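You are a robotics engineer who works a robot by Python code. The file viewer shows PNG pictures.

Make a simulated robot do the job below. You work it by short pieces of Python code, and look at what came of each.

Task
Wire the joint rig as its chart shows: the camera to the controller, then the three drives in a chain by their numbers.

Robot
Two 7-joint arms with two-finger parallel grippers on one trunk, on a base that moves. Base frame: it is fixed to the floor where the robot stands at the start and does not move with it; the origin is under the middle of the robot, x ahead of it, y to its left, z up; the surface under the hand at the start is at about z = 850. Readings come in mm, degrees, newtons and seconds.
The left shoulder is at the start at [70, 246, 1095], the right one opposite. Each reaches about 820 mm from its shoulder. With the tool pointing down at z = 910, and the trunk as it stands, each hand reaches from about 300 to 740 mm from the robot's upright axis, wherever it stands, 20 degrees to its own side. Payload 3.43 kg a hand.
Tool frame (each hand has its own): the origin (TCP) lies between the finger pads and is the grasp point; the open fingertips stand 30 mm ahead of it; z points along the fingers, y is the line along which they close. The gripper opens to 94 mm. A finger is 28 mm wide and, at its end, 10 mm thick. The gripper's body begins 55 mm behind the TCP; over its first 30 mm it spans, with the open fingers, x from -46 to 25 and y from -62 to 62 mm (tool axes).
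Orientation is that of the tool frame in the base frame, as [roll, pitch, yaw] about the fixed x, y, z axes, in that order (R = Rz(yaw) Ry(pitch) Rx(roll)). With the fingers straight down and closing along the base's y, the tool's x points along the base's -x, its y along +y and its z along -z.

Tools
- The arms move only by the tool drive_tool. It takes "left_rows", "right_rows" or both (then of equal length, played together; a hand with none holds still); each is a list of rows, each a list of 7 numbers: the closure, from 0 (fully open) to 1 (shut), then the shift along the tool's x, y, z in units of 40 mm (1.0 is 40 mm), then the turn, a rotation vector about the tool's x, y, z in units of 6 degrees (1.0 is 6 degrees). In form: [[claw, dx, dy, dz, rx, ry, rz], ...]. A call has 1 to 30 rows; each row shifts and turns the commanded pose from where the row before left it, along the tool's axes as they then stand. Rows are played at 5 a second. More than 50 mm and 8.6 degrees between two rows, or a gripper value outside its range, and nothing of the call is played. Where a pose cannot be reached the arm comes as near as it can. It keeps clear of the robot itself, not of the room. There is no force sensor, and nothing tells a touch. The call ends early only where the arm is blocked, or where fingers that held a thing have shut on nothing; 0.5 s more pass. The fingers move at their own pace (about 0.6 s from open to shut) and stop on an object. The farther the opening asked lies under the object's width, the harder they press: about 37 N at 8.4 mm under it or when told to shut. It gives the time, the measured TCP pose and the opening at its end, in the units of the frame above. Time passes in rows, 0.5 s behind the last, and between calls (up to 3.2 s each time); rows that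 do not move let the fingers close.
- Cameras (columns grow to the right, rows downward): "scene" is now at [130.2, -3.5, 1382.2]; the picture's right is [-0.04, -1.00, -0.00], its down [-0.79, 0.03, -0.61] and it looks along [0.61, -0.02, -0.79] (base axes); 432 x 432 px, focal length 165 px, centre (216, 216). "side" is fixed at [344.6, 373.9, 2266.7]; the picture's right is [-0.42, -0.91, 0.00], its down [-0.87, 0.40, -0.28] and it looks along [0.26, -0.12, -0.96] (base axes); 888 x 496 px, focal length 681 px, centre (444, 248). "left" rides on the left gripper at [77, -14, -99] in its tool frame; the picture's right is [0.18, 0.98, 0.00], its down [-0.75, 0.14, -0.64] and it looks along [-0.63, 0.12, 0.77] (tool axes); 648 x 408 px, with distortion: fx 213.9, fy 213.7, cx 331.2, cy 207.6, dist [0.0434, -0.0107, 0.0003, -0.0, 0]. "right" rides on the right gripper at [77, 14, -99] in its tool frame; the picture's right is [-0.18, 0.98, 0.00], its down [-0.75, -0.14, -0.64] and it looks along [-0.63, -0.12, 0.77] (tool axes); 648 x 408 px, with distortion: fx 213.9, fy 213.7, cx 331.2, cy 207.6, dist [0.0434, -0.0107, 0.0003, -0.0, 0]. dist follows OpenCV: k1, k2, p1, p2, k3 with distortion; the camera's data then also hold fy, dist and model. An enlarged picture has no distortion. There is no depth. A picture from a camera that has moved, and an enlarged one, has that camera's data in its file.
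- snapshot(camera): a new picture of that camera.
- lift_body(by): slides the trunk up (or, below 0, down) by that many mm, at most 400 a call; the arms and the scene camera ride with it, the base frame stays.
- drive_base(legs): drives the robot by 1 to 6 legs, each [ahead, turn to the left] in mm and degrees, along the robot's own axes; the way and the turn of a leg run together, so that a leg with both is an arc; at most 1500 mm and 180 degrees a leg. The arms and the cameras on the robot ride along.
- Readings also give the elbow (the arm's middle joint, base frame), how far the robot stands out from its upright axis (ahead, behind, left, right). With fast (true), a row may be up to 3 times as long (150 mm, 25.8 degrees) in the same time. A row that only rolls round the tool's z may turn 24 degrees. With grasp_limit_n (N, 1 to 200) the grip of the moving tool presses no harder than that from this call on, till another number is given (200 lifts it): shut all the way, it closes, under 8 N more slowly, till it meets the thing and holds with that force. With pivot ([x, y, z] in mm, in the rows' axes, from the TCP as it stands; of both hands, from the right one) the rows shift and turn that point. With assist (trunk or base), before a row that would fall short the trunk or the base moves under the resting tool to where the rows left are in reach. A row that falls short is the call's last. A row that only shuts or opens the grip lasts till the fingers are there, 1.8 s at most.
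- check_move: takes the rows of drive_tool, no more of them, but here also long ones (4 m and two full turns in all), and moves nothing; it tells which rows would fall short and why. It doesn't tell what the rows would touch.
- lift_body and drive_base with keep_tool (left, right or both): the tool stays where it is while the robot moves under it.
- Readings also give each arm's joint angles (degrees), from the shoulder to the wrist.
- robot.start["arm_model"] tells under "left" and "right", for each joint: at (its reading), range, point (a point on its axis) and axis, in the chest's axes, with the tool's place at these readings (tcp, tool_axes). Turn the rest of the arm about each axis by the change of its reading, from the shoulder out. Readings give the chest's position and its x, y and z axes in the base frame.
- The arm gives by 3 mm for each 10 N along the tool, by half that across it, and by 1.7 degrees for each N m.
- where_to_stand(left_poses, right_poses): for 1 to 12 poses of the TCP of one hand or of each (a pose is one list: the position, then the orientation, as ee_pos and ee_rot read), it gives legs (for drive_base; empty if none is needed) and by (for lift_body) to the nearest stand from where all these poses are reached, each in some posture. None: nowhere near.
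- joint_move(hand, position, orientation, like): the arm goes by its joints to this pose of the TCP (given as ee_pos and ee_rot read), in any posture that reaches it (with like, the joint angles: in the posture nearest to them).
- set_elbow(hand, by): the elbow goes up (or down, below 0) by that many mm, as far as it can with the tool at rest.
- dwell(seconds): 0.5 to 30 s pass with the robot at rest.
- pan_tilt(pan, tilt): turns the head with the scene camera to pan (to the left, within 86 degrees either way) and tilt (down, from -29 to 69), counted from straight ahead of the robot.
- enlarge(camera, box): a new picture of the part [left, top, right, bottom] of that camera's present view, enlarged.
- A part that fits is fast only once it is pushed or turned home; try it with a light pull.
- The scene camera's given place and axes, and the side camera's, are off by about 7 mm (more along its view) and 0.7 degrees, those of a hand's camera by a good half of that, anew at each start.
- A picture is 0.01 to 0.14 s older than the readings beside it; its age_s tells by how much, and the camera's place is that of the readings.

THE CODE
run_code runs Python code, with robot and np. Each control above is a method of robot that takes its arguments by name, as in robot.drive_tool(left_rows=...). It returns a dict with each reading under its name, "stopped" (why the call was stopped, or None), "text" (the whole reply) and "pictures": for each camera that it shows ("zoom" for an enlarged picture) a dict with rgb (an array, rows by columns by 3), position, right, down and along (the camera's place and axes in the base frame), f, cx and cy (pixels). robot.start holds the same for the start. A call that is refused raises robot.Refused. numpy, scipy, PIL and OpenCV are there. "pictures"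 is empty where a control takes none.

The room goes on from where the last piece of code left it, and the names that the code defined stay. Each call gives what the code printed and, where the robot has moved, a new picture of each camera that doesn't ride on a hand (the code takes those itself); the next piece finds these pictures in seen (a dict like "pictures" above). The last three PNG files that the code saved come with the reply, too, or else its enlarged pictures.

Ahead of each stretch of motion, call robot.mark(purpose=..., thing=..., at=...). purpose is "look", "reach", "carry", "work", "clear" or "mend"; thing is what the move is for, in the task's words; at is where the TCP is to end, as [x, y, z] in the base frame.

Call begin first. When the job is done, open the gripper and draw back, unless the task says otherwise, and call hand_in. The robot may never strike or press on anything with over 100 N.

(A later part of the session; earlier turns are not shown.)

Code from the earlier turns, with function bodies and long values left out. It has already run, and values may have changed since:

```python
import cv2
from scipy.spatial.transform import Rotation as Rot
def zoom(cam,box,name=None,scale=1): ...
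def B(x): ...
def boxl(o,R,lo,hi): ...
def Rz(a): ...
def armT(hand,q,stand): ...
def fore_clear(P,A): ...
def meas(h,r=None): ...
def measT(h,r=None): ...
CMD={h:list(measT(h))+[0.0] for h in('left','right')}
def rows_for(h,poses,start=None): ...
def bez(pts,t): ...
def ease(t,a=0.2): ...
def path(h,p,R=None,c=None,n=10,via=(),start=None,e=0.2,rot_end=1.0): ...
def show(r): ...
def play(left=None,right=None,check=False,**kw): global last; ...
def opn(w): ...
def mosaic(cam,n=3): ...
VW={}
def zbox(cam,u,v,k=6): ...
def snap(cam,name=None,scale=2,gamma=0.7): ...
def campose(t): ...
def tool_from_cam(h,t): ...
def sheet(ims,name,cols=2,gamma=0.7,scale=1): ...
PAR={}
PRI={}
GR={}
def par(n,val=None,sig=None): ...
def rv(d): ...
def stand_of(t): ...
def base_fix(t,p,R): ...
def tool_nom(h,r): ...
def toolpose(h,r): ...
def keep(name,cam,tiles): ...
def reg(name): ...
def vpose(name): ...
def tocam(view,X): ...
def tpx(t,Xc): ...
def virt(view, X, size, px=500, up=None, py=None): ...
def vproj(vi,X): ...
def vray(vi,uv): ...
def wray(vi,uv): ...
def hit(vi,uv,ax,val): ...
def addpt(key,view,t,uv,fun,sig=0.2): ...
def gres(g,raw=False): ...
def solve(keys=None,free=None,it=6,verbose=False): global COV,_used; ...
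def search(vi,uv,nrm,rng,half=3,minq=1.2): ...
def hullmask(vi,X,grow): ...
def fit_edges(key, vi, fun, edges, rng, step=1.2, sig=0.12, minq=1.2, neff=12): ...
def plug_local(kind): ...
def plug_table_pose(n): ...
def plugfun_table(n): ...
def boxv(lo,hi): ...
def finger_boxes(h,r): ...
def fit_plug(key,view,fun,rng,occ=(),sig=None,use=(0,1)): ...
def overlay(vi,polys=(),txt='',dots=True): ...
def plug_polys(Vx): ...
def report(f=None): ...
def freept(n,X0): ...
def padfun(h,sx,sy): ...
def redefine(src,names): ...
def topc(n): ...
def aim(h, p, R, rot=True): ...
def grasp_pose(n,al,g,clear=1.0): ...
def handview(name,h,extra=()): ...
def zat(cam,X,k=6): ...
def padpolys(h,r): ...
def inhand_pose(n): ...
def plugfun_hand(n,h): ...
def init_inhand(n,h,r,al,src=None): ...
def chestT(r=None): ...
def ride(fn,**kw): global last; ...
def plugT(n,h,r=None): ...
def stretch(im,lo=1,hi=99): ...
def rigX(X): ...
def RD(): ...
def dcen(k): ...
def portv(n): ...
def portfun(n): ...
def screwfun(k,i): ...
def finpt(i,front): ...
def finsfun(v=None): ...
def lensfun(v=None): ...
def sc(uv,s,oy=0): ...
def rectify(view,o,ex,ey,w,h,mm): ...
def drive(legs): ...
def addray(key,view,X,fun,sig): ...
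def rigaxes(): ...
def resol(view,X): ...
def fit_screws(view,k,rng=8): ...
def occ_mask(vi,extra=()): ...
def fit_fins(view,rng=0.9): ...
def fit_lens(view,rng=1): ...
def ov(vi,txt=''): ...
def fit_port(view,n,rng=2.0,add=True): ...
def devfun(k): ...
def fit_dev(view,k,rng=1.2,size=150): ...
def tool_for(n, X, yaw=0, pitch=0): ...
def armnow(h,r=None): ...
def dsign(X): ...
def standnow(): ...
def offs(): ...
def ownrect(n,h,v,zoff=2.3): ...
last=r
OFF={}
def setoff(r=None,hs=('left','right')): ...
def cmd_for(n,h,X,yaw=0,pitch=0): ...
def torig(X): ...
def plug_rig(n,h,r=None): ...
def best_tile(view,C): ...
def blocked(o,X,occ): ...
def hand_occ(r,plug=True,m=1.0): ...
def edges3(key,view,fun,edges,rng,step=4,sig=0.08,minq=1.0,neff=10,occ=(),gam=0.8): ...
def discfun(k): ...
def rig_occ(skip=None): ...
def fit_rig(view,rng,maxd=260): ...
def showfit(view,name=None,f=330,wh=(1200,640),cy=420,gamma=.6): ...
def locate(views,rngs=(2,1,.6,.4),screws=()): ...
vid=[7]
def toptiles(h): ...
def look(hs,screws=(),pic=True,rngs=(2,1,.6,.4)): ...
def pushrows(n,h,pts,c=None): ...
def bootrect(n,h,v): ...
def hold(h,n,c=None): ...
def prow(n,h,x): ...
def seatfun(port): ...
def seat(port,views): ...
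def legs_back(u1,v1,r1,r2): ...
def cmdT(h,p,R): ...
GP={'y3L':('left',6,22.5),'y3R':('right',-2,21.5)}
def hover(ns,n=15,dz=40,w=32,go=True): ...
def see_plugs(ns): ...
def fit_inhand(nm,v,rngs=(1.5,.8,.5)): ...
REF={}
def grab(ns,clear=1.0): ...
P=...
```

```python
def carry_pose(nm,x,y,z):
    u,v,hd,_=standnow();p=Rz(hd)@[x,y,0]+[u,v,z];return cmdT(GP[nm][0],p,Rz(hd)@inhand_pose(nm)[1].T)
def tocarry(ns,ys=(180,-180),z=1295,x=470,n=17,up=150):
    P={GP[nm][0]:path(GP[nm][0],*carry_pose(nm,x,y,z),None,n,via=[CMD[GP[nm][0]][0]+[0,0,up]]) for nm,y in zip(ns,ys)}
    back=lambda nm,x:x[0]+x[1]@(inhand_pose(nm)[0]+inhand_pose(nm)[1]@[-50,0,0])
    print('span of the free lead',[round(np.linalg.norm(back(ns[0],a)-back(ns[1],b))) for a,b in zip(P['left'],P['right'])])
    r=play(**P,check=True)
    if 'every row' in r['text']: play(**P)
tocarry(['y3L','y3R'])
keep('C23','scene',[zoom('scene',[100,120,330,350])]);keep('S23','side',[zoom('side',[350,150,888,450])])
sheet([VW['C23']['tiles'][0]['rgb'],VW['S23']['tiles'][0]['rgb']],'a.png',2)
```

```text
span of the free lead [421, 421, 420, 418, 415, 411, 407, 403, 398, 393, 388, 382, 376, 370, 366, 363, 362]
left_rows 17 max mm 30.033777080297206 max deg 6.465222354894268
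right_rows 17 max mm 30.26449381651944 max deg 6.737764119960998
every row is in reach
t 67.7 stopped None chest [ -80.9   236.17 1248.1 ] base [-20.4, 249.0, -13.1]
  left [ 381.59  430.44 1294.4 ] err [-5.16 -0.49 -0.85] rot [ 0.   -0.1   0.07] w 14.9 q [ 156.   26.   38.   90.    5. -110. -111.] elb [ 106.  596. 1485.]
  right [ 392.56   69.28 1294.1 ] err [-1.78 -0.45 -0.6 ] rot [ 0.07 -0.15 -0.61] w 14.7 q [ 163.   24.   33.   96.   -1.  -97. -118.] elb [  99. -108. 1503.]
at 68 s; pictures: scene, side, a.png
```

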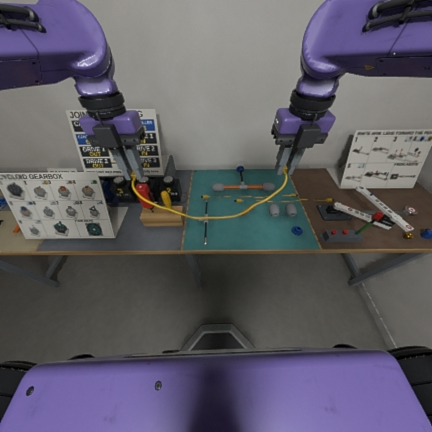

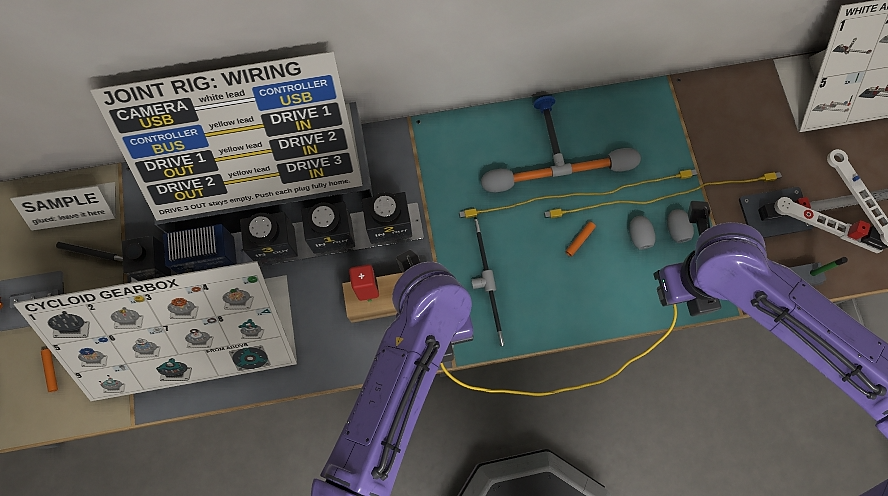

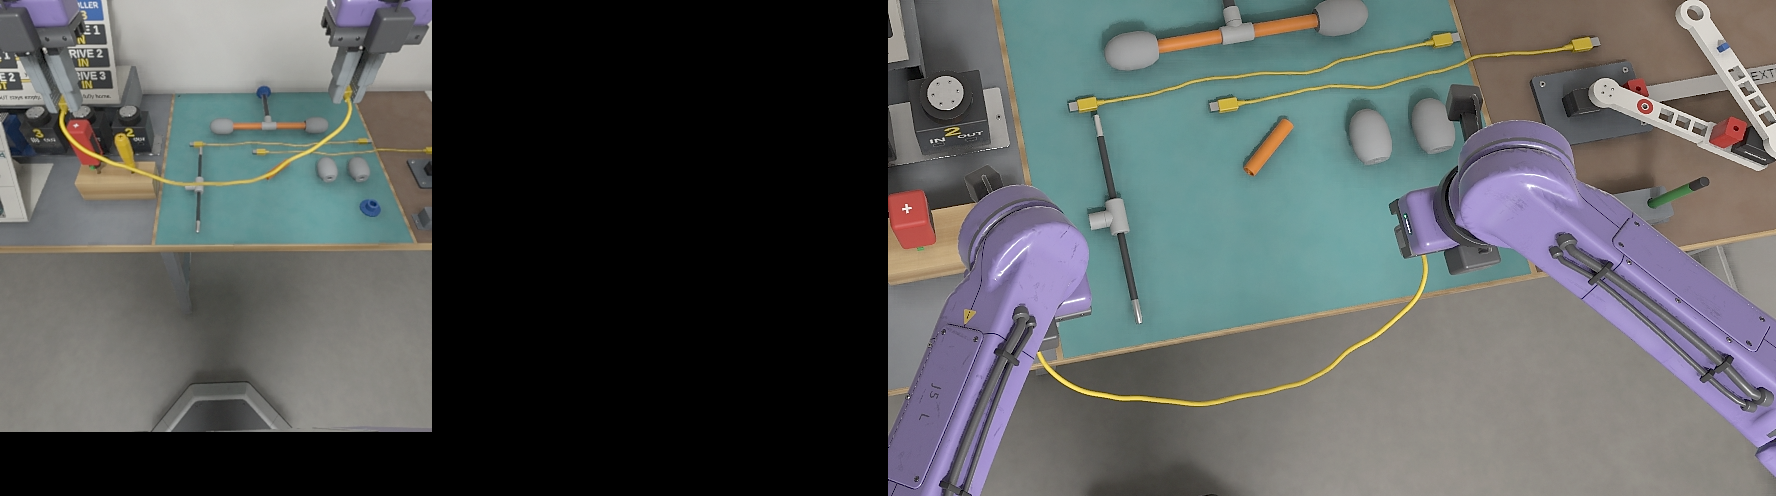

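```python
def ymask(im):
    h=cv2.cvtColor(im,cv2.COLOR_RGB2HSV);return (h[...,0]>20)&(h[...,0]<32)&(h[...,1]>130)&(h[...,2]>50)
def cable3d(views,lo,hi,res=2.5):
    G=np.stack(np.meshgrid(*[np.arange(a,b,res) for a,b in zip(lo,hi)],indexing='ij'),-1).reshape(-1,3)
    for v in views:
        ok=np.zeros(len(G),bool);C=tocam(v,G)
        for t in VW[v]['tiles']:
            m=cv2.dilate(ymask(t['rgb']).astype(np.uint8),np.ones((2,2)));uv=np.round(tpx(t,C)).astype(int);H,Wd=m.shape
            i=(C[:,2]>0)&(uv[:,0]>=0)&(uv[:,0]<Wd)&(uv[:,1]>=0)&(uv[:,1]<H);ok[i]|=m[uv[i,1],uv[i,0]]>0
        G=G[ok]
    return G
G=cable3d(['C23','S23'],(200,50,1130),(400,450,1290))
obs=np.array([G[abs(G[:,1]-v)<4].mean(0) for v in np.arange(80,430,30)]);print(obs)
from scipy.optimize import minimize
def rod(pa,da,pb,db,L=472,lg=150,N=32,X0=None,boxes=()):
    ds=L/N;pa,pb,da,db=[np.array(x,float) for x in(pa,pb,da,db)]
    if X0 is None:
        t=np.linspace(0,1,N+1)[:,None];d=np.linalg.norm(pa-pb);X0=pa*(1-t)+pb*t+np.sin(np.pi*t)**.7*((da+db)/2+[0,0,-.3])*np.sqrt(max(L*L-d*d,1))/2.4
    def full(x): return np.vstack([pa,pa+da*ds,x.reshape(-1,3),pb+db*ds,pb])
    def E(x):
        X=full(x);D=np.diff(X,axis=0);l=np.linalg.norm(D,axis=1);Bn=np.diff(D,axis=0);g=np.zeros_like(X)
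        ks=30.;e=.5*ks*((l-ds)**2).sum()+.5*(Bn**2).sum()+ds**4/lg**3*X[:,2].sum()
        f=ks*((l-ds)/l)[:,None]*D;g[1:]+=f;g[:-1]-=f;g[2:]+=Bn;g[1:-1]-=2*Bn;g[:-2]+=Bn;g[:,2]+=ds**4/lg**3
        p=np.maximum(852-X[:,2],0);e+=.5*(p**2).sum();g[:,2]-=p
        return e,g[2:-2].ravel()
    return full(minimize(E,X0[2:-2].ravel(),jac=True,method='L-BFGS-B',options=dict(maxiter=20000,maxfun=40000,ftol=1e-14,gtol=1e-6)).x)
def backs(ns):
    o=[]
    for nm in ns: p,R=plugT(nm,GP[nm][0]);o+=[p-26*R[:,0],-R[:,0]]
    return o
for L in(465,472,480):
  for lg in(80,110,150):
    X=rod(*backs(['y3L','y3R']),L,lg);print(L,lg,X[16],X[8])
```

```text
[[ 347.9    79.49 1271.5 ]
 [ 321.99  109.94 1250.06]
 [ 310.    139.91 1238.98]
 [ 294.48  169.48 1227.67]
 [ 286.67  200.14 1221.81]
 [ 284.75  230.   1219.62]
 [ 285.    259.79 1230.83]
 [ 285.24  290.   1222.5 ]
 [ 293.75  319.95 1227.6 ]
 [ 300.52  349.07 1245.97]
 [ 309.12  379.61 1244.56]
 [ 325.06  410.28 1260.13]]
465 80 [ 313.19  247.06 1193.03] [ 314.46  359.04 1220.73]
465 110 [ 290.31  246.28 1221.73] [ 299.41  360.08 1239.52]
465 150 [ 280.39  246.   1246.59] [ 293.52  360.6  1254.67]
472 80 [ 311.81  247.   1187.17] [ 313.31  359.94 1217.35]
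472 110 [ 286.71  246.14 1216.67] [ 296.99  361.05 1236.71]
472 150 [ 275.07  245.79 1243.77] [ 290.21  361.64 1253.13]
480 80 [ 310.5   246.94 1180.63] [ 312.19  360.94 1213.6 ]
480 110 [ 283.02  245.98 1210.83] [ 294.5   362.13 1233.48]
480 150 [ 269.29  245.56 1240.39] [ 286.66  362.79 1251.3 ]
at 68 s; pictures: none, as the robot has not moved
```

```python
def legs_fwd(u1,v1,r2=150,umid=72):
    u0,v0,h0,_=standnow();r1=(umid-u0)/(1-np.sin(np.radians(h0)));r2=u1-umid
    return [[r1*np.radians(90-h0),90-h0],[v1-r2-v0-r1*np.cos(np.radians(h0)),0],[r2*np.pi/2,-90]]
lg_=legs_fwd(220,750);print(lg_)
r=drive(lg_)
vs=look(['left','right'],screws=[('left','3'),('right','1'),('right','2'),('right','3')]);setoff()
print(plug_rig('y3L','left'),plug_rig('y3R','right'))
```

```text
[[np.float64(242.57601237972554), np.float64(88.4641912561562)], [np.float64(208.77896682311479), 0], [232.4778563656447, -90]]
t 77.1 stopped None chest [ 214.73  760.58 1249.1 ] base [399.6, 682.0, -13.1]
  left [ 679.89  952.12 1294.8 ] err [-3.65 -0.43 -1.45] rot [-0.1   0.09 -0.38] w 14.9 q [ 156.   26.   38.   90.    5. -110. -111.] elb [ 406. 1119. 1484.]
  right [ 688.55  591.51 1295.2 ] err [-0.43  0.19 -0.5 ] rot [ 0.07 -0.05 -0.67] w 14.7 q [ 163.   23.   32.   96.   -0.  -97. -118.] elb [ 394.  414. 1502.]
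heading 1.1952575140444215 [-829.0, 11.0]
('finends', 'L22') 16 0.08 | ('lens', 'L22') 96 0.15 | ('devcam', 'L22') 33 0.17 | ('devctl', 'L22') 50 0.37 | ('dev3', 'R22') 33 0.39 | ('disc3', 'R22') 51 0.16 | ('dev1', 'R22') 28 0.16 | ('disc1', 'R22') 63 0.26 | ('dev2', 'R22') 34 0.04 | ('disc2', 'R22') 55 0.13 | ('fins', 'L22') 128 0.24 | 
left true-cmd [-3.65  0.16 -1.99] [-0.16 -0.01 -0.43]
right true-cmd [-0.33  0.58 -0.9 ] [-0.01  0.13 -0.75]
(array([ 18.68,  80.8 , 372.41]), array([-0.33, -0.21,  1.23])) (array([  32.77, -280.18,  374.57]), array([-0.19,  0.51,  1.05]))
at 77 s; pictures: scene, side, a.png, b.png
```

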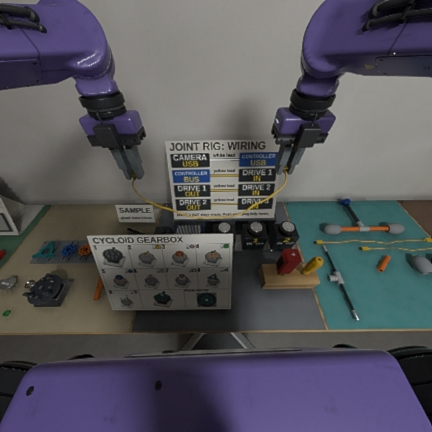

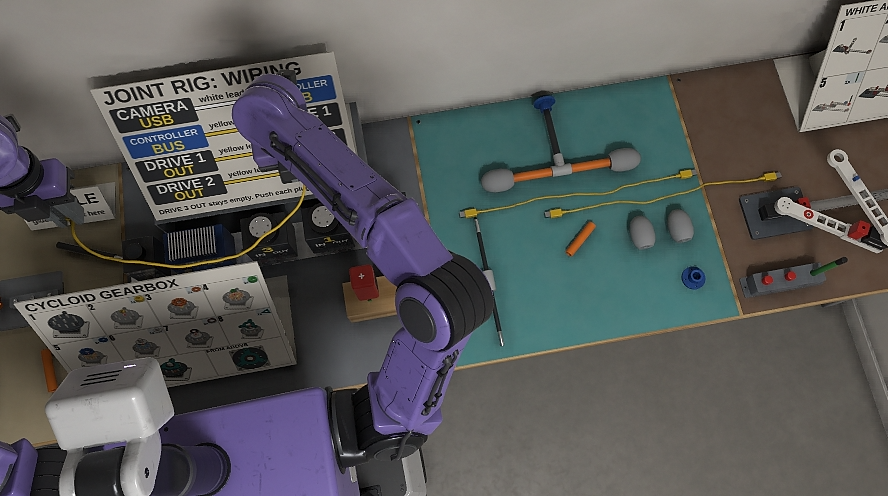

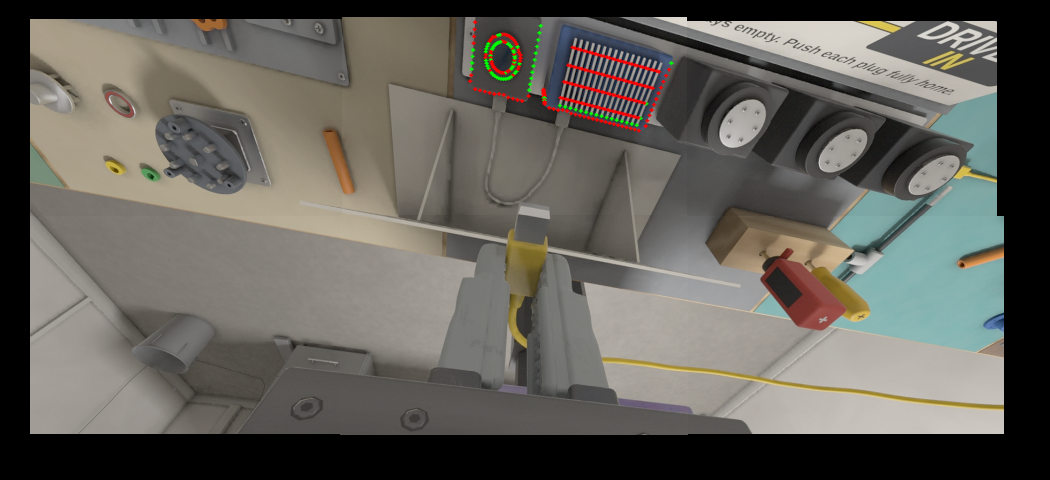

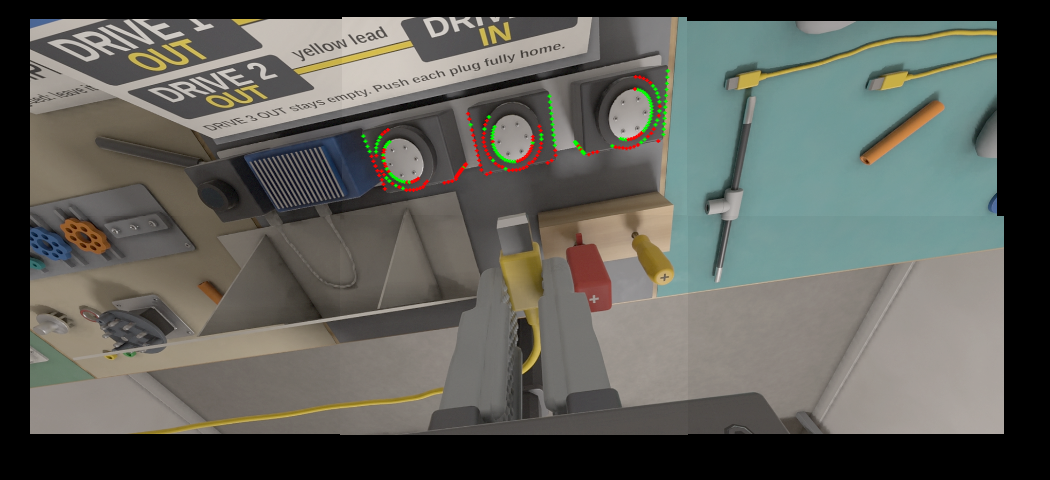

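```python
from scipy.interpolate import PchipInterpolator
def route(wps,speed=24,n=None,c=None,yaws=None):
    # wps: {plug name: [rig points]}; all lists of equal length; smooth path through them
    W0={}
    for nm,l in wps.items():
        h=GP[nm][0];W0[nm]=np.array([prow(nm,h,(CMD[h][0],OFF[h][1]@CMD[h][1]))]+list(l),float)
    d=np.max([np.linalg.norm(np.diff(w,axis=0),axis=1) for w in W0.values()],0);s=np.r_[0,np.cumsum(d)];n=n or max(3,int(np.ceil(s[-1]/speed/0.85)));P={}
    for nm,w in W0.items():
        h=GP[nm][0];f=PchipInterpolator(s/s[-1],w);R0=CMD[h][1];R1=cmd_for(nm,h,w[-1],(yaws or {}).get(nm,0))[1];rv_=Rot.from_matrix(R0.T@R1).as_rotvec();P[h]=[]
        for i in range(1,n+1):
            t=ease(i/n,.15);R=R0@Rot.from_rotvec(rv_*t).as_matrix()
            P[h].append((rigX(f(t))-OFF[h][1]@R@inhand_pose(nm)[0]-OFF[h][0],R,CMD[h][2] if c is None else c))
    return P
def dbox(X,lo,hi): return np.linalg.norm(np.maximum(np.maximum(np.array(lo)-X,X-np.array(hi)),0),axis=-1)
def simcable(ns,P,every=1):
    X=None
    for i,(a,b) in enumerate(zip(P['left'],P['right'])):
        if i%every and i<len(P['left'])-1: continue
        o=[];pp=[]
        for nm,x in zip(ns,(a,b)):
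            q,Q=inhand_pose(nm);p=x[0]+OFF[GP[nm][0]][0]+x[1]@q;R=x[1]@Q;o+=[p-26*R[:,0],-R[:,0]];pp.append(torig(p).round())
        X=rod(*o,472,112,X0=None);Y=np.vstack([X[:-1]*(1-t)+X[1:]*t for t in(0,.33,.66)])
        lever=dbox(Y,(570,530,950),(594,545,968)).min()
        print(i,pp[0],pp[1],'mid',X[16].round(),'red %.0f lever %.0f yel %.0f signtop %.0f'%(dbox(Y,(531,515,945),(577,559,1077)).min(),lever,dbox(Y,(535,434,935),(565,464,1047)).min(),dbox(Y,(590,711,1095),(606,1131,1115)).min()),'hand-sign %.0f'%min(dsign(a[0]+OFF['left'][0]+a[1]@[-46,y,z]) for z in(-65,-85,-105) for y in(-15,15)))
P=route({'y3L':[[52,25,270],[45,0,190],[-2,-25,85],[-15.5,-30,35],[-16,-30,0]],'y3R':[[52,-345,280],[50,-330,200],[10,-270,125],[-12,-252,85],[-18,-249,55]]})
simcable(['y3L','y3R'],P)
r=play(**P,check=True)
```

```text
0 [ 20.  79. 370.] [  34. -283.  372.] mid [ 585.  766. 1217.] red 187 lever 291 yel 263 signtop 102 hand-sign 250
1 [ 25.  73. 361.] [  37. -293.  365.] mid [ 591.  759. 1211.] red 178 lever 282 yel 253 signtop 96 hand-sign 242
2 [ 33.  64. 346.] [  41. -308.  351.] mid [ 600.  747. 1200.] red 164 lever 267 yel 237 signtop 85 hand-sign 229
3 [ 41.  52. 327.] [  46. -324.  334.] mid [ 609.  734. 1184.] red 146 lever 247 yel 217 signtop 69 hand-sign 213
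4 [ 47.  42. 308.] [  49. -336.  316.] mid [ 615.  723. 1166.] red 128 lever 228 yel 199 signtop 52 hand-sign 196
5 [ 51.  33. 287.] [  51. -343.  297.] mid [ 616.  715. 1145.] red 109 lever 206 yel 181 signtop 32 hand-sign 178
6 [ 52.  24. 267.] [  52. -345.  277.] mid [ 613.  710. 1122.] red 90 lever 184 yel 165 signtop 10 hand-sign 160
7 [ 51.  16. 245.] [  52. -343.  255.] mid [ 607.  707. 1095.] red 71 lever 160 yel 149 signtop 1 hand-sign 140
8 [ 49.   9. 223.] [  51. -338.  232.] mid [ 600.  705. 1066.] red 56 lever 135 yel 137 signtop 15 hand-sign 120
9 [ 47.   3. 201.] [  51. -333.  210.] mid [ 593.  704. 1039.] red 51 lever 113 yel 129 signtop 30 hand-sign 100
10 [ 43.  -3. 180.] [  49. -326.  192.] mid [ 585.  703. 1014.] red 49 lever 96 yel 126 signtop 46 hand-sign 82
11 [ 35.  -8. 159.] [  44. -316.  176.] mid [573. 704. 990.] red 46 lever 82 yel 127 signtop 60 hand-sign 63
12 [ 25. -14. 139.] [  36. -303.  163.] mid [558. 705. 967.] red 45 lever 74 yel 132 signtop 74 hand-sign 44
13 [ 14. -19. 119.] [  26. -289.  149.] mid [543. 707. 944.] red 46 lever 70 yel 138 signtop 89 hand-sign 30
14 [  3. -23.  98.] [  16. -276.  135.] mid [529. 708. 923.] red 50 lever 70 yel 144 signtop 106 hand-sign 22
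15 [ -5. -26.  77.] [   7. -266.  119.] mid [518. 710. 901.] red 55 lever 71 yel 150 signtop 126 hand-sign 16
16 [-12. -29.  55.] [  -4. -257.  102.] mid [506. 712. 879.] red 60 lever 74 yel 156 signtop 140 hand-sign 20
17 [-16. -30.  33.] [ -12. -251.   83.] mid [499. 714. 858.] red 64 lever 76 yel 160 signtop 149 hand-sign 29
18 [-16. -30.  15.] [ -16. -249.   68.] mid [485. 717. 855.] red 65 lever 78 yel 161 signtop 160 hand-sign 37
19 [-16. -30.   4.] [ -18. -249.   58.] mid [478. 720. 855.] red 66 lever 79 yel 161 signtop 167 hand-sign 43
20 [-16. -30.  -0.] [ -18. -249.   55.] mid [476. 720. 855.] red 66 lever 79 yel 161 signtop 170 hand-sign 45
left_rows 21 max mm 23.627268433363916 max deg 0.07235818037260716
right_rows 21 max mm 23.846856015959844 max deg 0.06633777325474818
every row is in reach
at 77 s; pictures: scene, side
```

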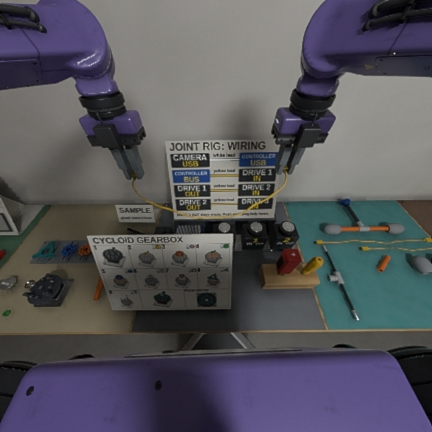

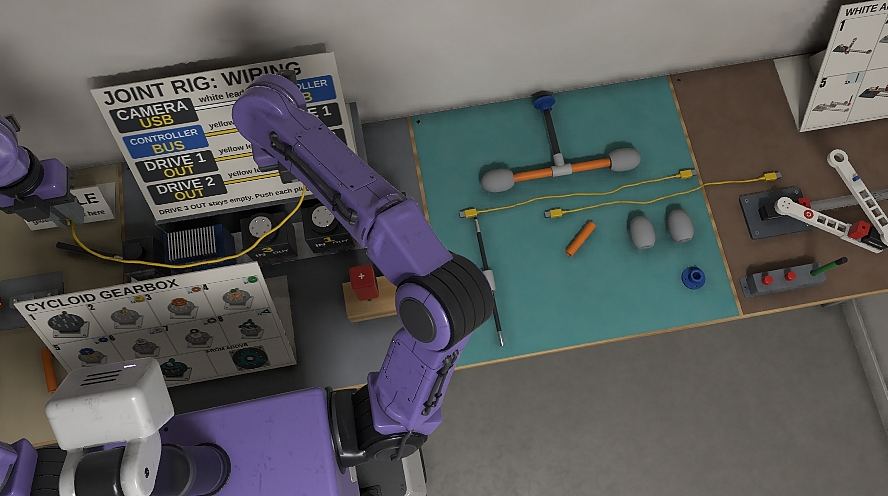

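```python
P=route({'y3L':[[55,42,270],[48,15,190],[-1,-22,85],[-15.5,-30,35],[-16,-30,0]],'y3R':[[55,-352,280],[52,-340,200],[10,-275,125],[-12,-252,85],[-18,-249,55]]})
simcable(['y3L','y3R'],{h:P[h][4:11] for h in P})
r=play(**P,check=True)
if 'every row' in r['text']:
    r=play(**P)
    vs=look(['left','right'],screws=[('right','1')]);setoff()
    print(plug_rig('y3L','left'),plug_rig('y3R','right'),fore_clear(*armnow('left')))
    sheet([stretch(bootrect('y3L','left',v)) for v in(REF['y3L'],vs[0])]+[stretch(bootrect('y3R','right',v)) for v in(REF['y3R'],vs[1])],'c.png',4,.8)
```

```text
0 [ 50.  55. 306.] [  52. -342.  315.] mid [ 632.  727. 1176.] red 137 lever 235 yel 202 signtop 67 hand-sign 195
1 [ 54.  48. 286.] [  54. -350.  295.] mid [ 636.  719. 1157.] red 121 lever 215 yel 185 signtop 51 hand-sign 178
2 [ 55.  41. 265.] [  55. -352.  275.] mid [ 632.  715. 1133.] red 102 lever 193 yel 169 signtop 32 hand-sign 160
3 [ 54.  33. 243.] [  55. -350.  253.] mid [ 625.  712. 1106.] red 82 lever 168 yel 153 signtop 19 hand-sign 140
4 [ 52.  26. 221.] [  54. -346.  230.] mid [ 616.  710. 1077.] red 65 lever 142 yel 138 signtop 20 hand-sign 120
5 [ 49.  18. 199.] [  53. -342.  208.] mid [ 607.  708. 1048.] red 57 lever 118 yel 129 signtop 33 hand-sign 101
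6 [ 45.  11. 178.] [  50. -336.  190.] mid [ 597.  706. 1023.] red 52 lever 99 yel 124 signtop 48 hand-sign 83
left_rows 21 max mm 23.916134654207482 max deg 0.07235818037260716
right_rows 21 max mm 25.499776764687102 max deg 0.06633777325474818
every row is in reach
t 81.8 stopped None chest [ 214.93  760.21 1249.6 ] base [399.6, 682.0, -13.1]
  left [644.48 840.61 922.1 ] err [-4.08 -1.52 -1.8 ] rot [-0.14  0.09 -0.08] w 14.9 q [ 119.    4.   32.  102.  -35.  -46. -112.] elb [ 542. 1020. 1372.]
  right [639.15 623.15 975.5 ] err [ 1.06  0.13 -0.42] rot [ 0.18  0.16 -0.7 ] w 14.7 q [ 135.   16.   26.  120.  -50.  -39. -105.] elb [ 509.  455. 1431.]
('finends', 'L23') 15 0.02 | ('devctl', 'L23') 9 0.05 | ('dev3', 'L23') 17 0.07 | ('dev3', 'R23') 22 0.18 | ('disc3', 'R23') 23 0.04 | ('dev1', 'R23') 16 0.09 | ('disc1', 'R23') 56 0.06 | ('dev2', 'R23') 19 0.04 | ('fins', 'L23') 59 0.02 | 
left true-cmd [-4.02 -1.55 -1.37] [-0.23  0.13 -0.21]
right true-cmd [ 0.29  0.07 -0.43] [ 0.18  0.3  -0.68]
(array([-16.43, -31.67,   0.57]), array([-0.07,  0.14,  0.22])) (array([ -17.45, -249.4 ,   55.4 ]), array([0.19, 0.17, 0.07])) (np.float64(55.314154888443426), np.float64(59.239906169039344), array([-0.28,  0.53,  0.8 ]))
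at 82 s; pictures: scene, side, a.png, b.png, c.png
```

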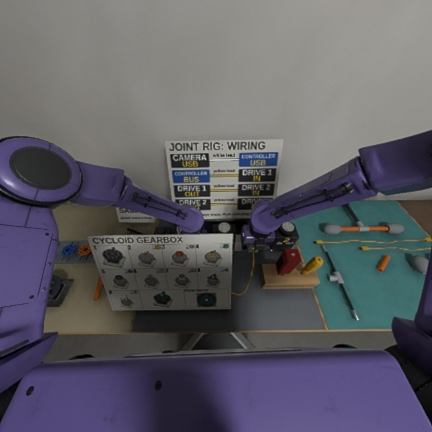

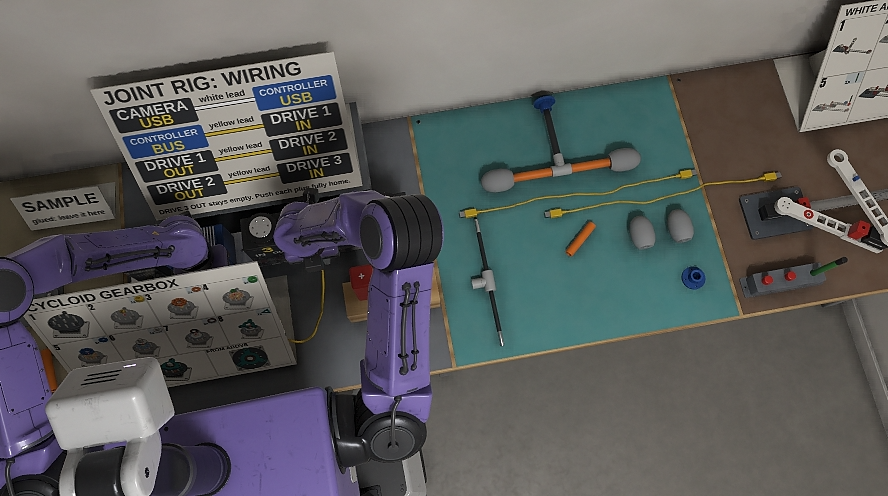

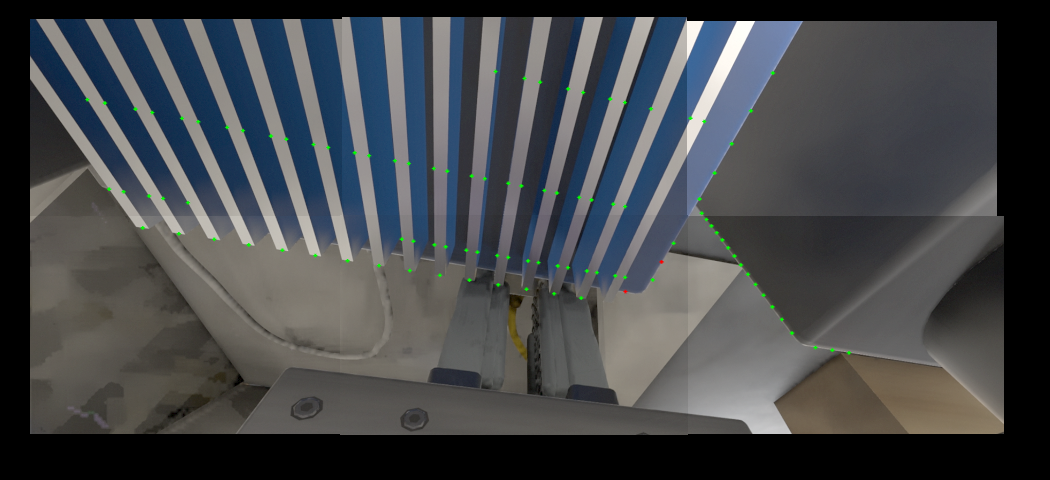

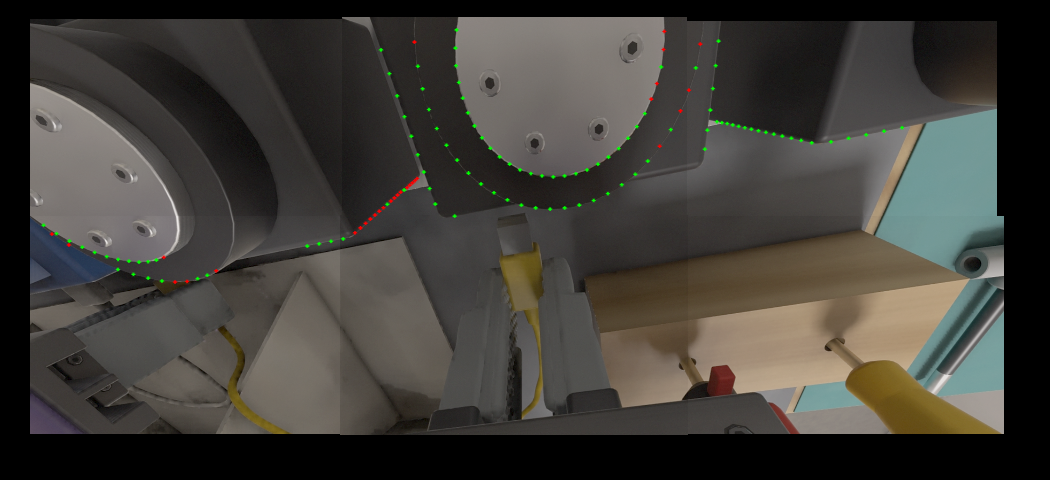

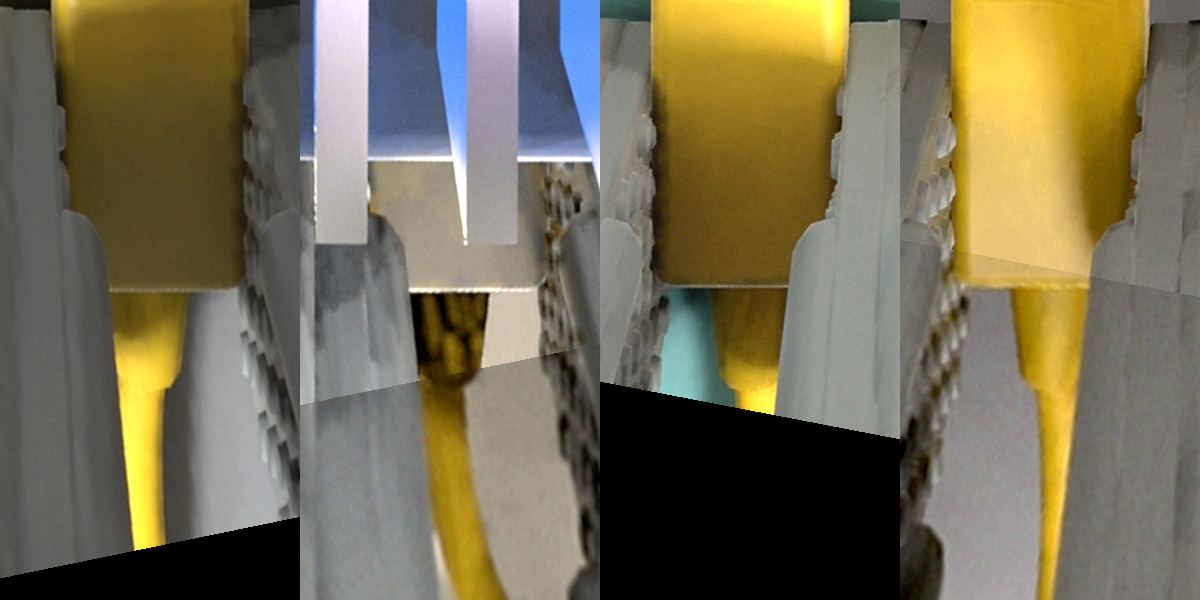

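```python
def insert(nm,port,screws=(),home=7.0,dv=0,dz=0):
    h=GP[nm][0];v=portv(port)+dv
    robot.mark(purpose='work',thing='yellow plug into '+{'bus':'CONTROLLER BUS'}.get(port,'DRIVE %s %s'%(port[1],port[2:].upper())),at=B(tool_for(nm,[0,v,0])[0]).tolist())
    play(**{h:pushrows(nm,h,[[x,v,dz] for x in(-15,-13.5,-11,-8)])})
    look([h],screws);x=plug_rig(nm,h);print('entry',x)
    if x[0][0]>-10.8:
        play(**{h:pushrows(nm,h,[[x,v,dz] for x in(-4,0,3.5,home,home,2,-1.7)])})
        look([h],screws);print('after the pull',plug_rig(nm,h))
insert('y3L','bus')
```

```text
t 82.9 stopped None chest [ 214.08  760.72 1249.8 ] base [399.6, 682.0, -13.1]
  left [651.65 842.46 920.9 ] err [-5.29 -1.36 -2.38] rot [ 0.19 -0.07 -0.5 ] w 14.9 q [ 119.    4.   32.  100.  -35.  -47. -113.] elb [ 543. 1021. 1364.]
  right [637.25 621.73 976.1 ] err [-0.85 -1.3   0.18] rot [ 0.18  0.16 -0.6 ] w 14.7 q [ 135.   16.   26.  120.  -51.  -39. -105.] elb [ 508.  452. 1431.]
('finends', 'L24') 13 0.02 | ('devctl', 'L24') 11 0.04 | ('dev3', 'L24') 17 0.08 | ('fins', 'L24') 76 0.03 | ('devcam', 'L24') 3 0.06 | 
entry (array([ -9.33, -29.86,  -0.27]), array([ 0.37, -0.09, -0.26]))
t 84.5 stopped None chest [ 216.02  759.98 1248.6 ] base [399.8, 681.9, -13.1]
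  left [661.43 843.75 921.8 ] err [-1.8  -0.04 -1.48] rot [-0.01 -0.27 -0.58] w 14.9 q [ 118.    4.   32.   98.  -35.  -48. -114.] elb [ 546. 1020. 1364.]
  right [637.85 622.19 975.1 ] err [-0.24 -0.83 -0.82] rot [ 0.18  0.26 -0.8 ] w 14.7 q [ 135.   16.   26.  120.  -51.  -39. -105.] elb [ 508.  452. 1431.]
('finends', 'L25') 16 0.04 | ('devcam', 'L25') 5 0.05 | ('devctl', 'L25') 12 0.06 | ('dev3', 'L25') 17 0.07 | ('fins', 'L25') 92 0.03 | 
after the pull (array([  0.5 , -29.81,  -0.23]), array([ 0.28, -0.28, -0.33]))
at 85 s; pictures: scene, side, a.png
```

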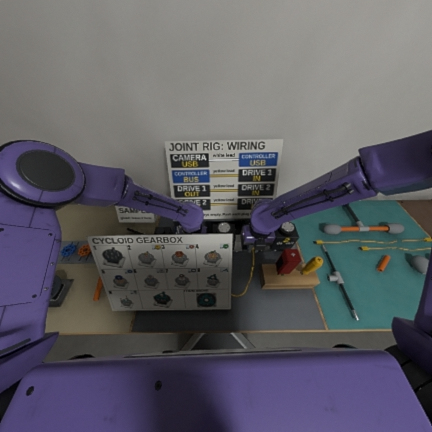

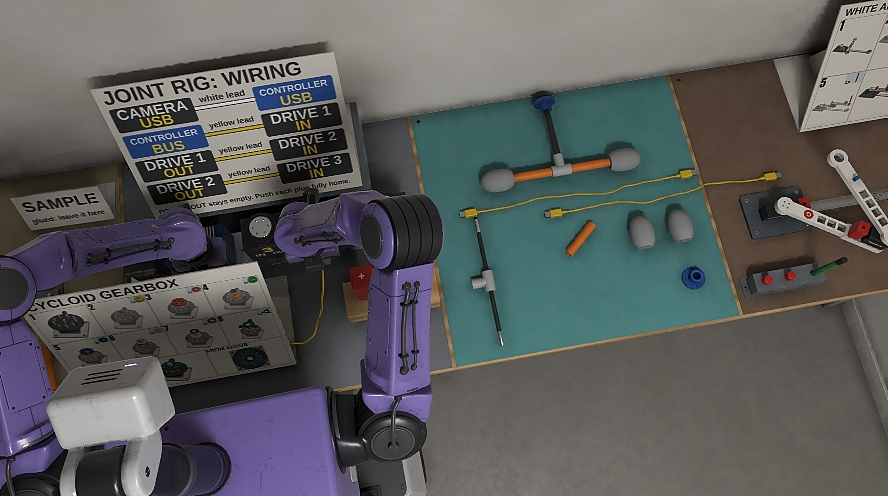

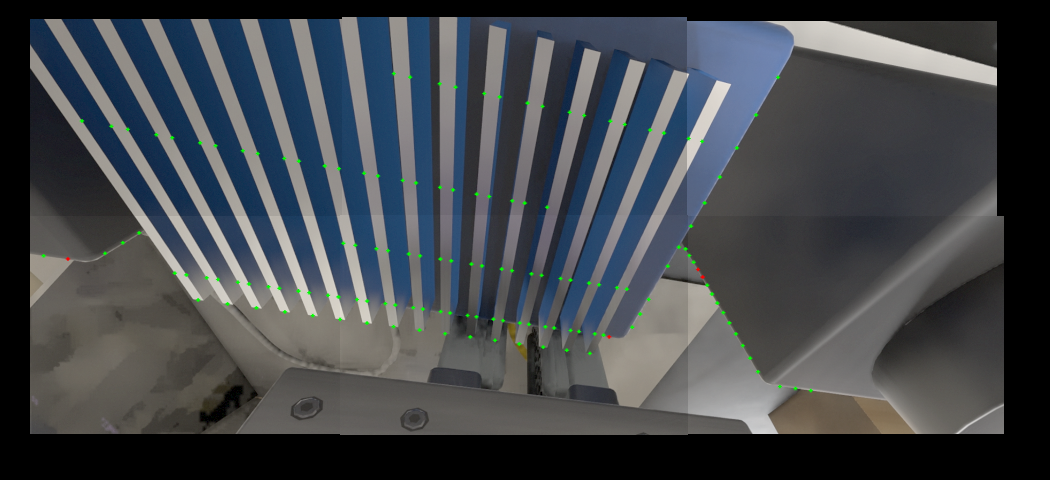

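```python
def release(nm,thing,w=28):
    h=GP[nm][0];robot.mark(purpose='clear',thing=thing,at=B(CMD[h][0]+[0,0,300]).tolist());play(**{h:hold(h,1,opn(w))})
release('y3L','yellow plug in CONTROLLER BUS')
PL=path('left',*cmd_for('y3L','left',[25,50,300]),None,14,via=[cmd_for('y3L','left',[-2,-30,70])[0],cmd_for('y3L','left',[0,-20,150])[0]])
PR=path('right',*cmd_for('y3R','right',[-16,portv('d1in'),0]),None,14)
robot.mark(purpose='carry',thing='first yellow lead, plug for DRIVE 1 IN',at=B(PR[-1][0]).tolist())
r=play(PL,PR)
vs=look(['right','left'],screws=[('right','1'),('left','3')]);setoff();print(plug_rig('y3R','right'))
VW[vs[1]]['tiles']+=zat('left',[rigX([-20,-30,0])])
keep('C26','scene',zat('scene',[rigX([-10,-249,30])]))
sheet(seat('bus',[vs[1]])+[overlay(virt('C26',rigX([-10,-249,20]),150,400,up=[0,0,1]))],'c.png',2,.6,1.5)
```

```text
t 85.3 stopped None chest [ 214.81  760.7  1249.8 ] base [399.6, 682.0, -13.1]
  left [659.53 842.74 921.1 ] err [-3.71 -1.05 -2.18] rot [-0.01 -0.27 -0.48] w 27.6 q [ 118.    4.   32.   99.  -35.  -48. -113.] elb [ 547. 1020. 1362.]
  right [637.36 622.48 975.2 ] err [-0.73 -0.54 -0.72] rot [ 0.18  0.16 -0.7 ] w 14.7 q [ 135.   16.   26.  120.  -51.  -39. -105.] elb [ 508.  452. 1431.]
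t 88.7 stopped None chest [ 214.34  760.89 1249.8 ] base [399.6, 682.0, -13.1]
  left [ 684.76  922.91 1224.2 ] err [-5.46 -0.78  0.92] rot [-0.01 -0.07 -0.48] w 27.6 q [ 150.   23.   38.   96.   -4.  -96. -115.] elb [ 431. 1109. 1477.]
  right [639.44 623.64 919.1 ] err [-0.03 -0.   -1.36] rot [-0.03 -0.07 -0.65] w 14.7 q [ 127.    9.   22.  116.  -58.  -30. -102.] elb [ 536.  485. 1399.]
('dev3', 'R26') 15 0.09 | ('disc1', 'R26') 48 0.09 | ('finends', 'L26') 16 0.09 | ('lens', 'L26') 96 0.19 | ('devcam', 'L26') 38 0.21 | ('devctl', 'L26') 34 0.31 | ('fins', 'L26') 128 0.21 | ('dev2', 'R26') 3 0.08 | 
left true-cmd [-5.3  -1.26 -0.46] [-0.02  0.04 -0.56]
right true-cmd [-0.64  0.23 -0.74] [ 0.    0.11 -0.69]
(array([ -16.85, -248.82,   -0.23]), array([-0.18, -0.2 , -0.02]))
bus seat [ 0.53  0.   -0.  ]
at 89 s; pictures: scene, side, a.png, b.png, c.png
```

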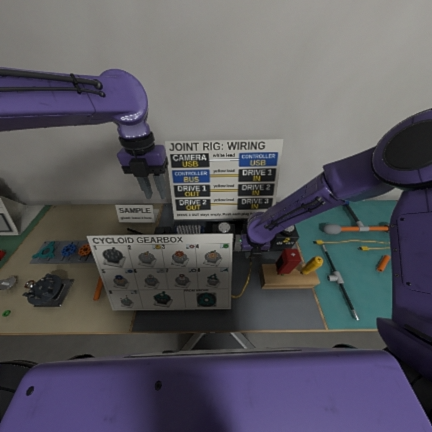

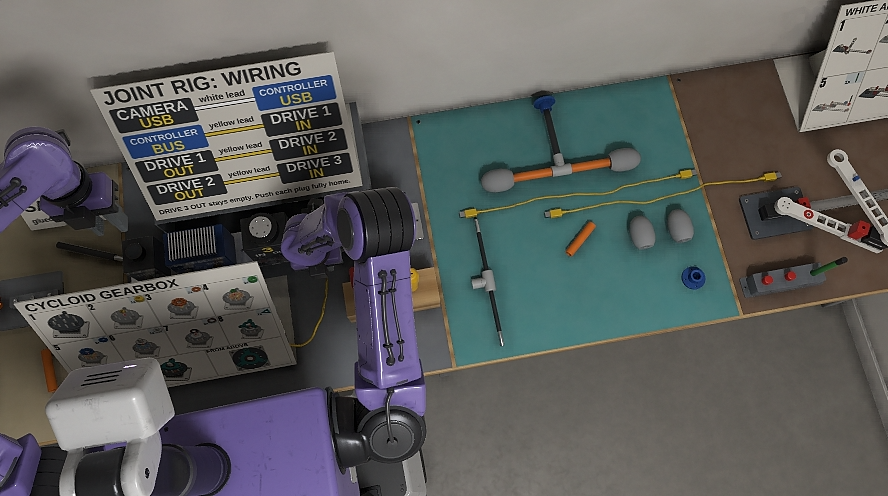

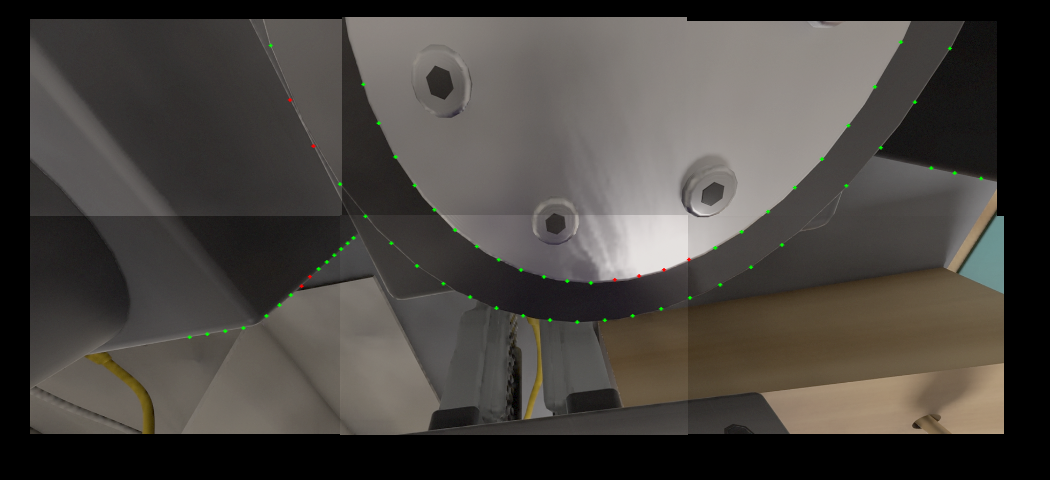

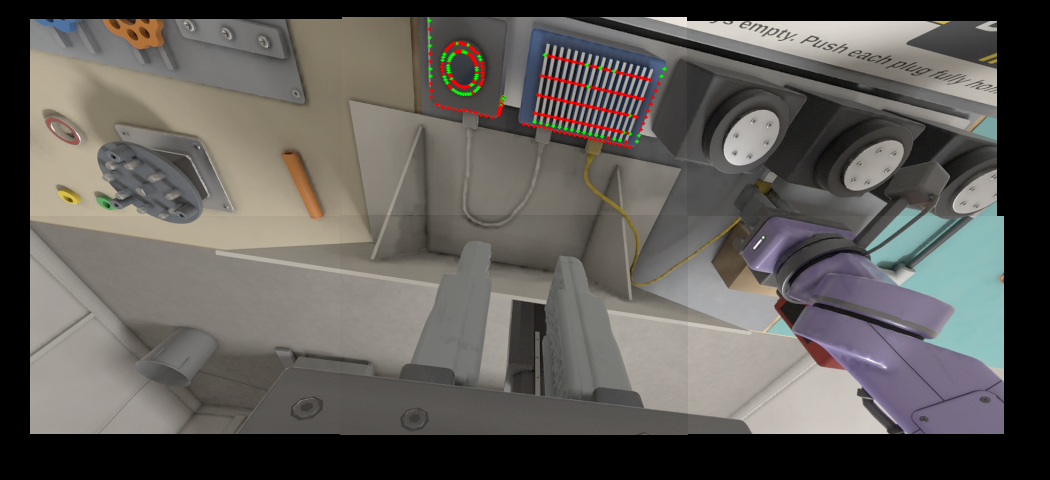

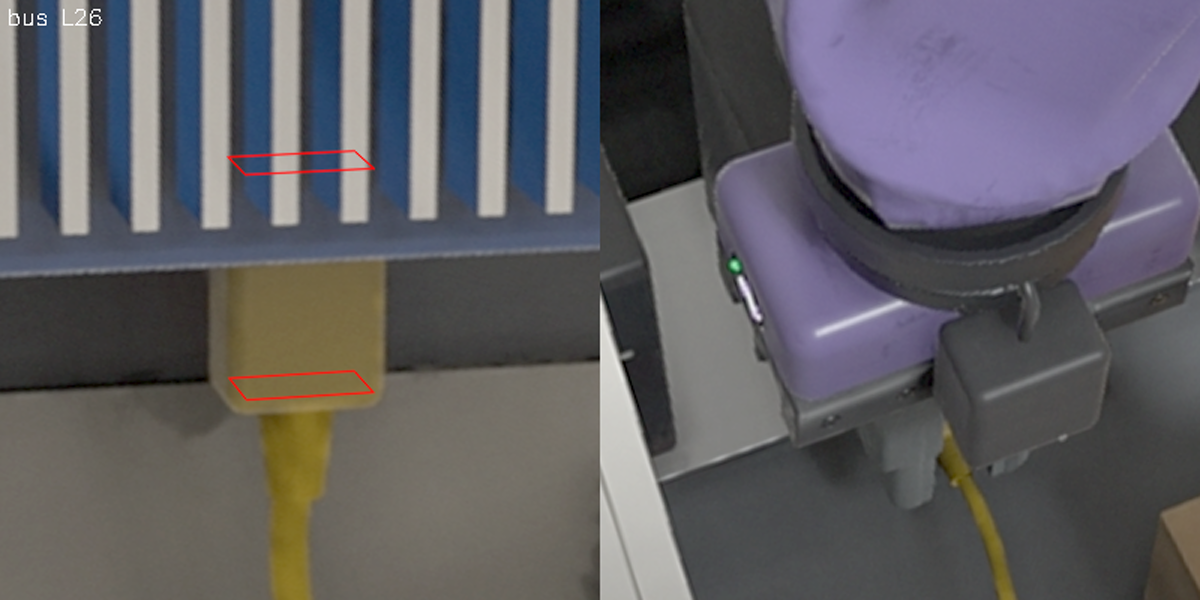

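```python
VW['L26']['tiles']+=zat('left',[armnow('right')[0][5],rigX([-20,-210,80])])
keep('S26','side',zat('side',[armnow('right')[0][5]]))
insert('y3R','d1in',[('right','1')])
v='L%d'%vid[0];keep(v,'left',toptiles('left')+zat('left',[rigX([-10,-220,60])]));locate([v],screws=[(v,'3'),(v,'1')])
p,R=toolpose('right',last)
vi=virt(v,rigX([-10,-230,55]),130,900,up=[0,0,1]);sheet([overlay(vi,boxl(p,R,(-24,-52,-70),(24,52,-55))+[discfun('1')()[48:]]+plug_polys(plugfun_hand('y3R','right')(v))[:2])],'b.png',1,.5)
```

```text
t 89.9 stopped None chest [ 214.71  760.26 1249.5 ] base [399.6, 682.0, -13.1]
  left [ 684.3   922.69 1224.1 ] err [-5.92 -1.01  0.82] rot [-0.01 -0.17 -0.48] w 27.6 q [ 150.   23.   38.   96.   -4.  -96. -115.] elb [ 431. 1109. 1477.]
  right [646.03 624.93 918.6 ] err [-2.38  1.47 -2.17] rot [ 0.09  0.03 -0.65] w 14.7 q [ 126.   11.   23.  114.  -57.  -32. -103.] elb [ 537.  480. 1397.]
('dev3', 'R27') 14 0.04 | ('disc1', 'R27') 55 0.05 | ('dev2', 'R27') 5 0.01 | 
entry (array([  -9.23, -248.8 ,    0.11]), array([ 0.19, -0.15,  0.01]))
t 91.7 stopped None chest [ 214.61  760.65 1249.4 ] base [399.8, 681.9, -13.1]
  left [ 684.98  922.87 1223.9 ] err [-5.24 -0.83  0.62] rot [-0.01 -0.07 -0.38] w 27.6 q [ 150.   23.   38.   96.   -4.  -96. -115.] elb [ 435. 1107. 1477.]
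  right [654.84 623.59 918.8 ] err [ 0.13  0.16 -1.97] rot [-0.01 -0.27 -0.76] w 14.7 q [ 125.   11.   23.  112.  -56.  -33. -104.] elb [ 540.  476. 1390.]
('dev3', 'R28') 13 0.07 | ('disc1', 'R28') 68 0.05 | ('dev2', 'R28') 4 0.06 | 
after the pull (array([   0.31, -248.7 ,    0.22]), array([ 0.09, -0.2 , -0.13]))
('finends', 'L28') 16 0.05 | ('lens', 'L28') 96 0.19 | ('devcam', 'L28') 38 0.20 | ('devctl', 'L28') 34 0.28 | ('fins', 'L28') 128 0.22 |
at 92 s; pictures: scene, side, a.png, b.png
```

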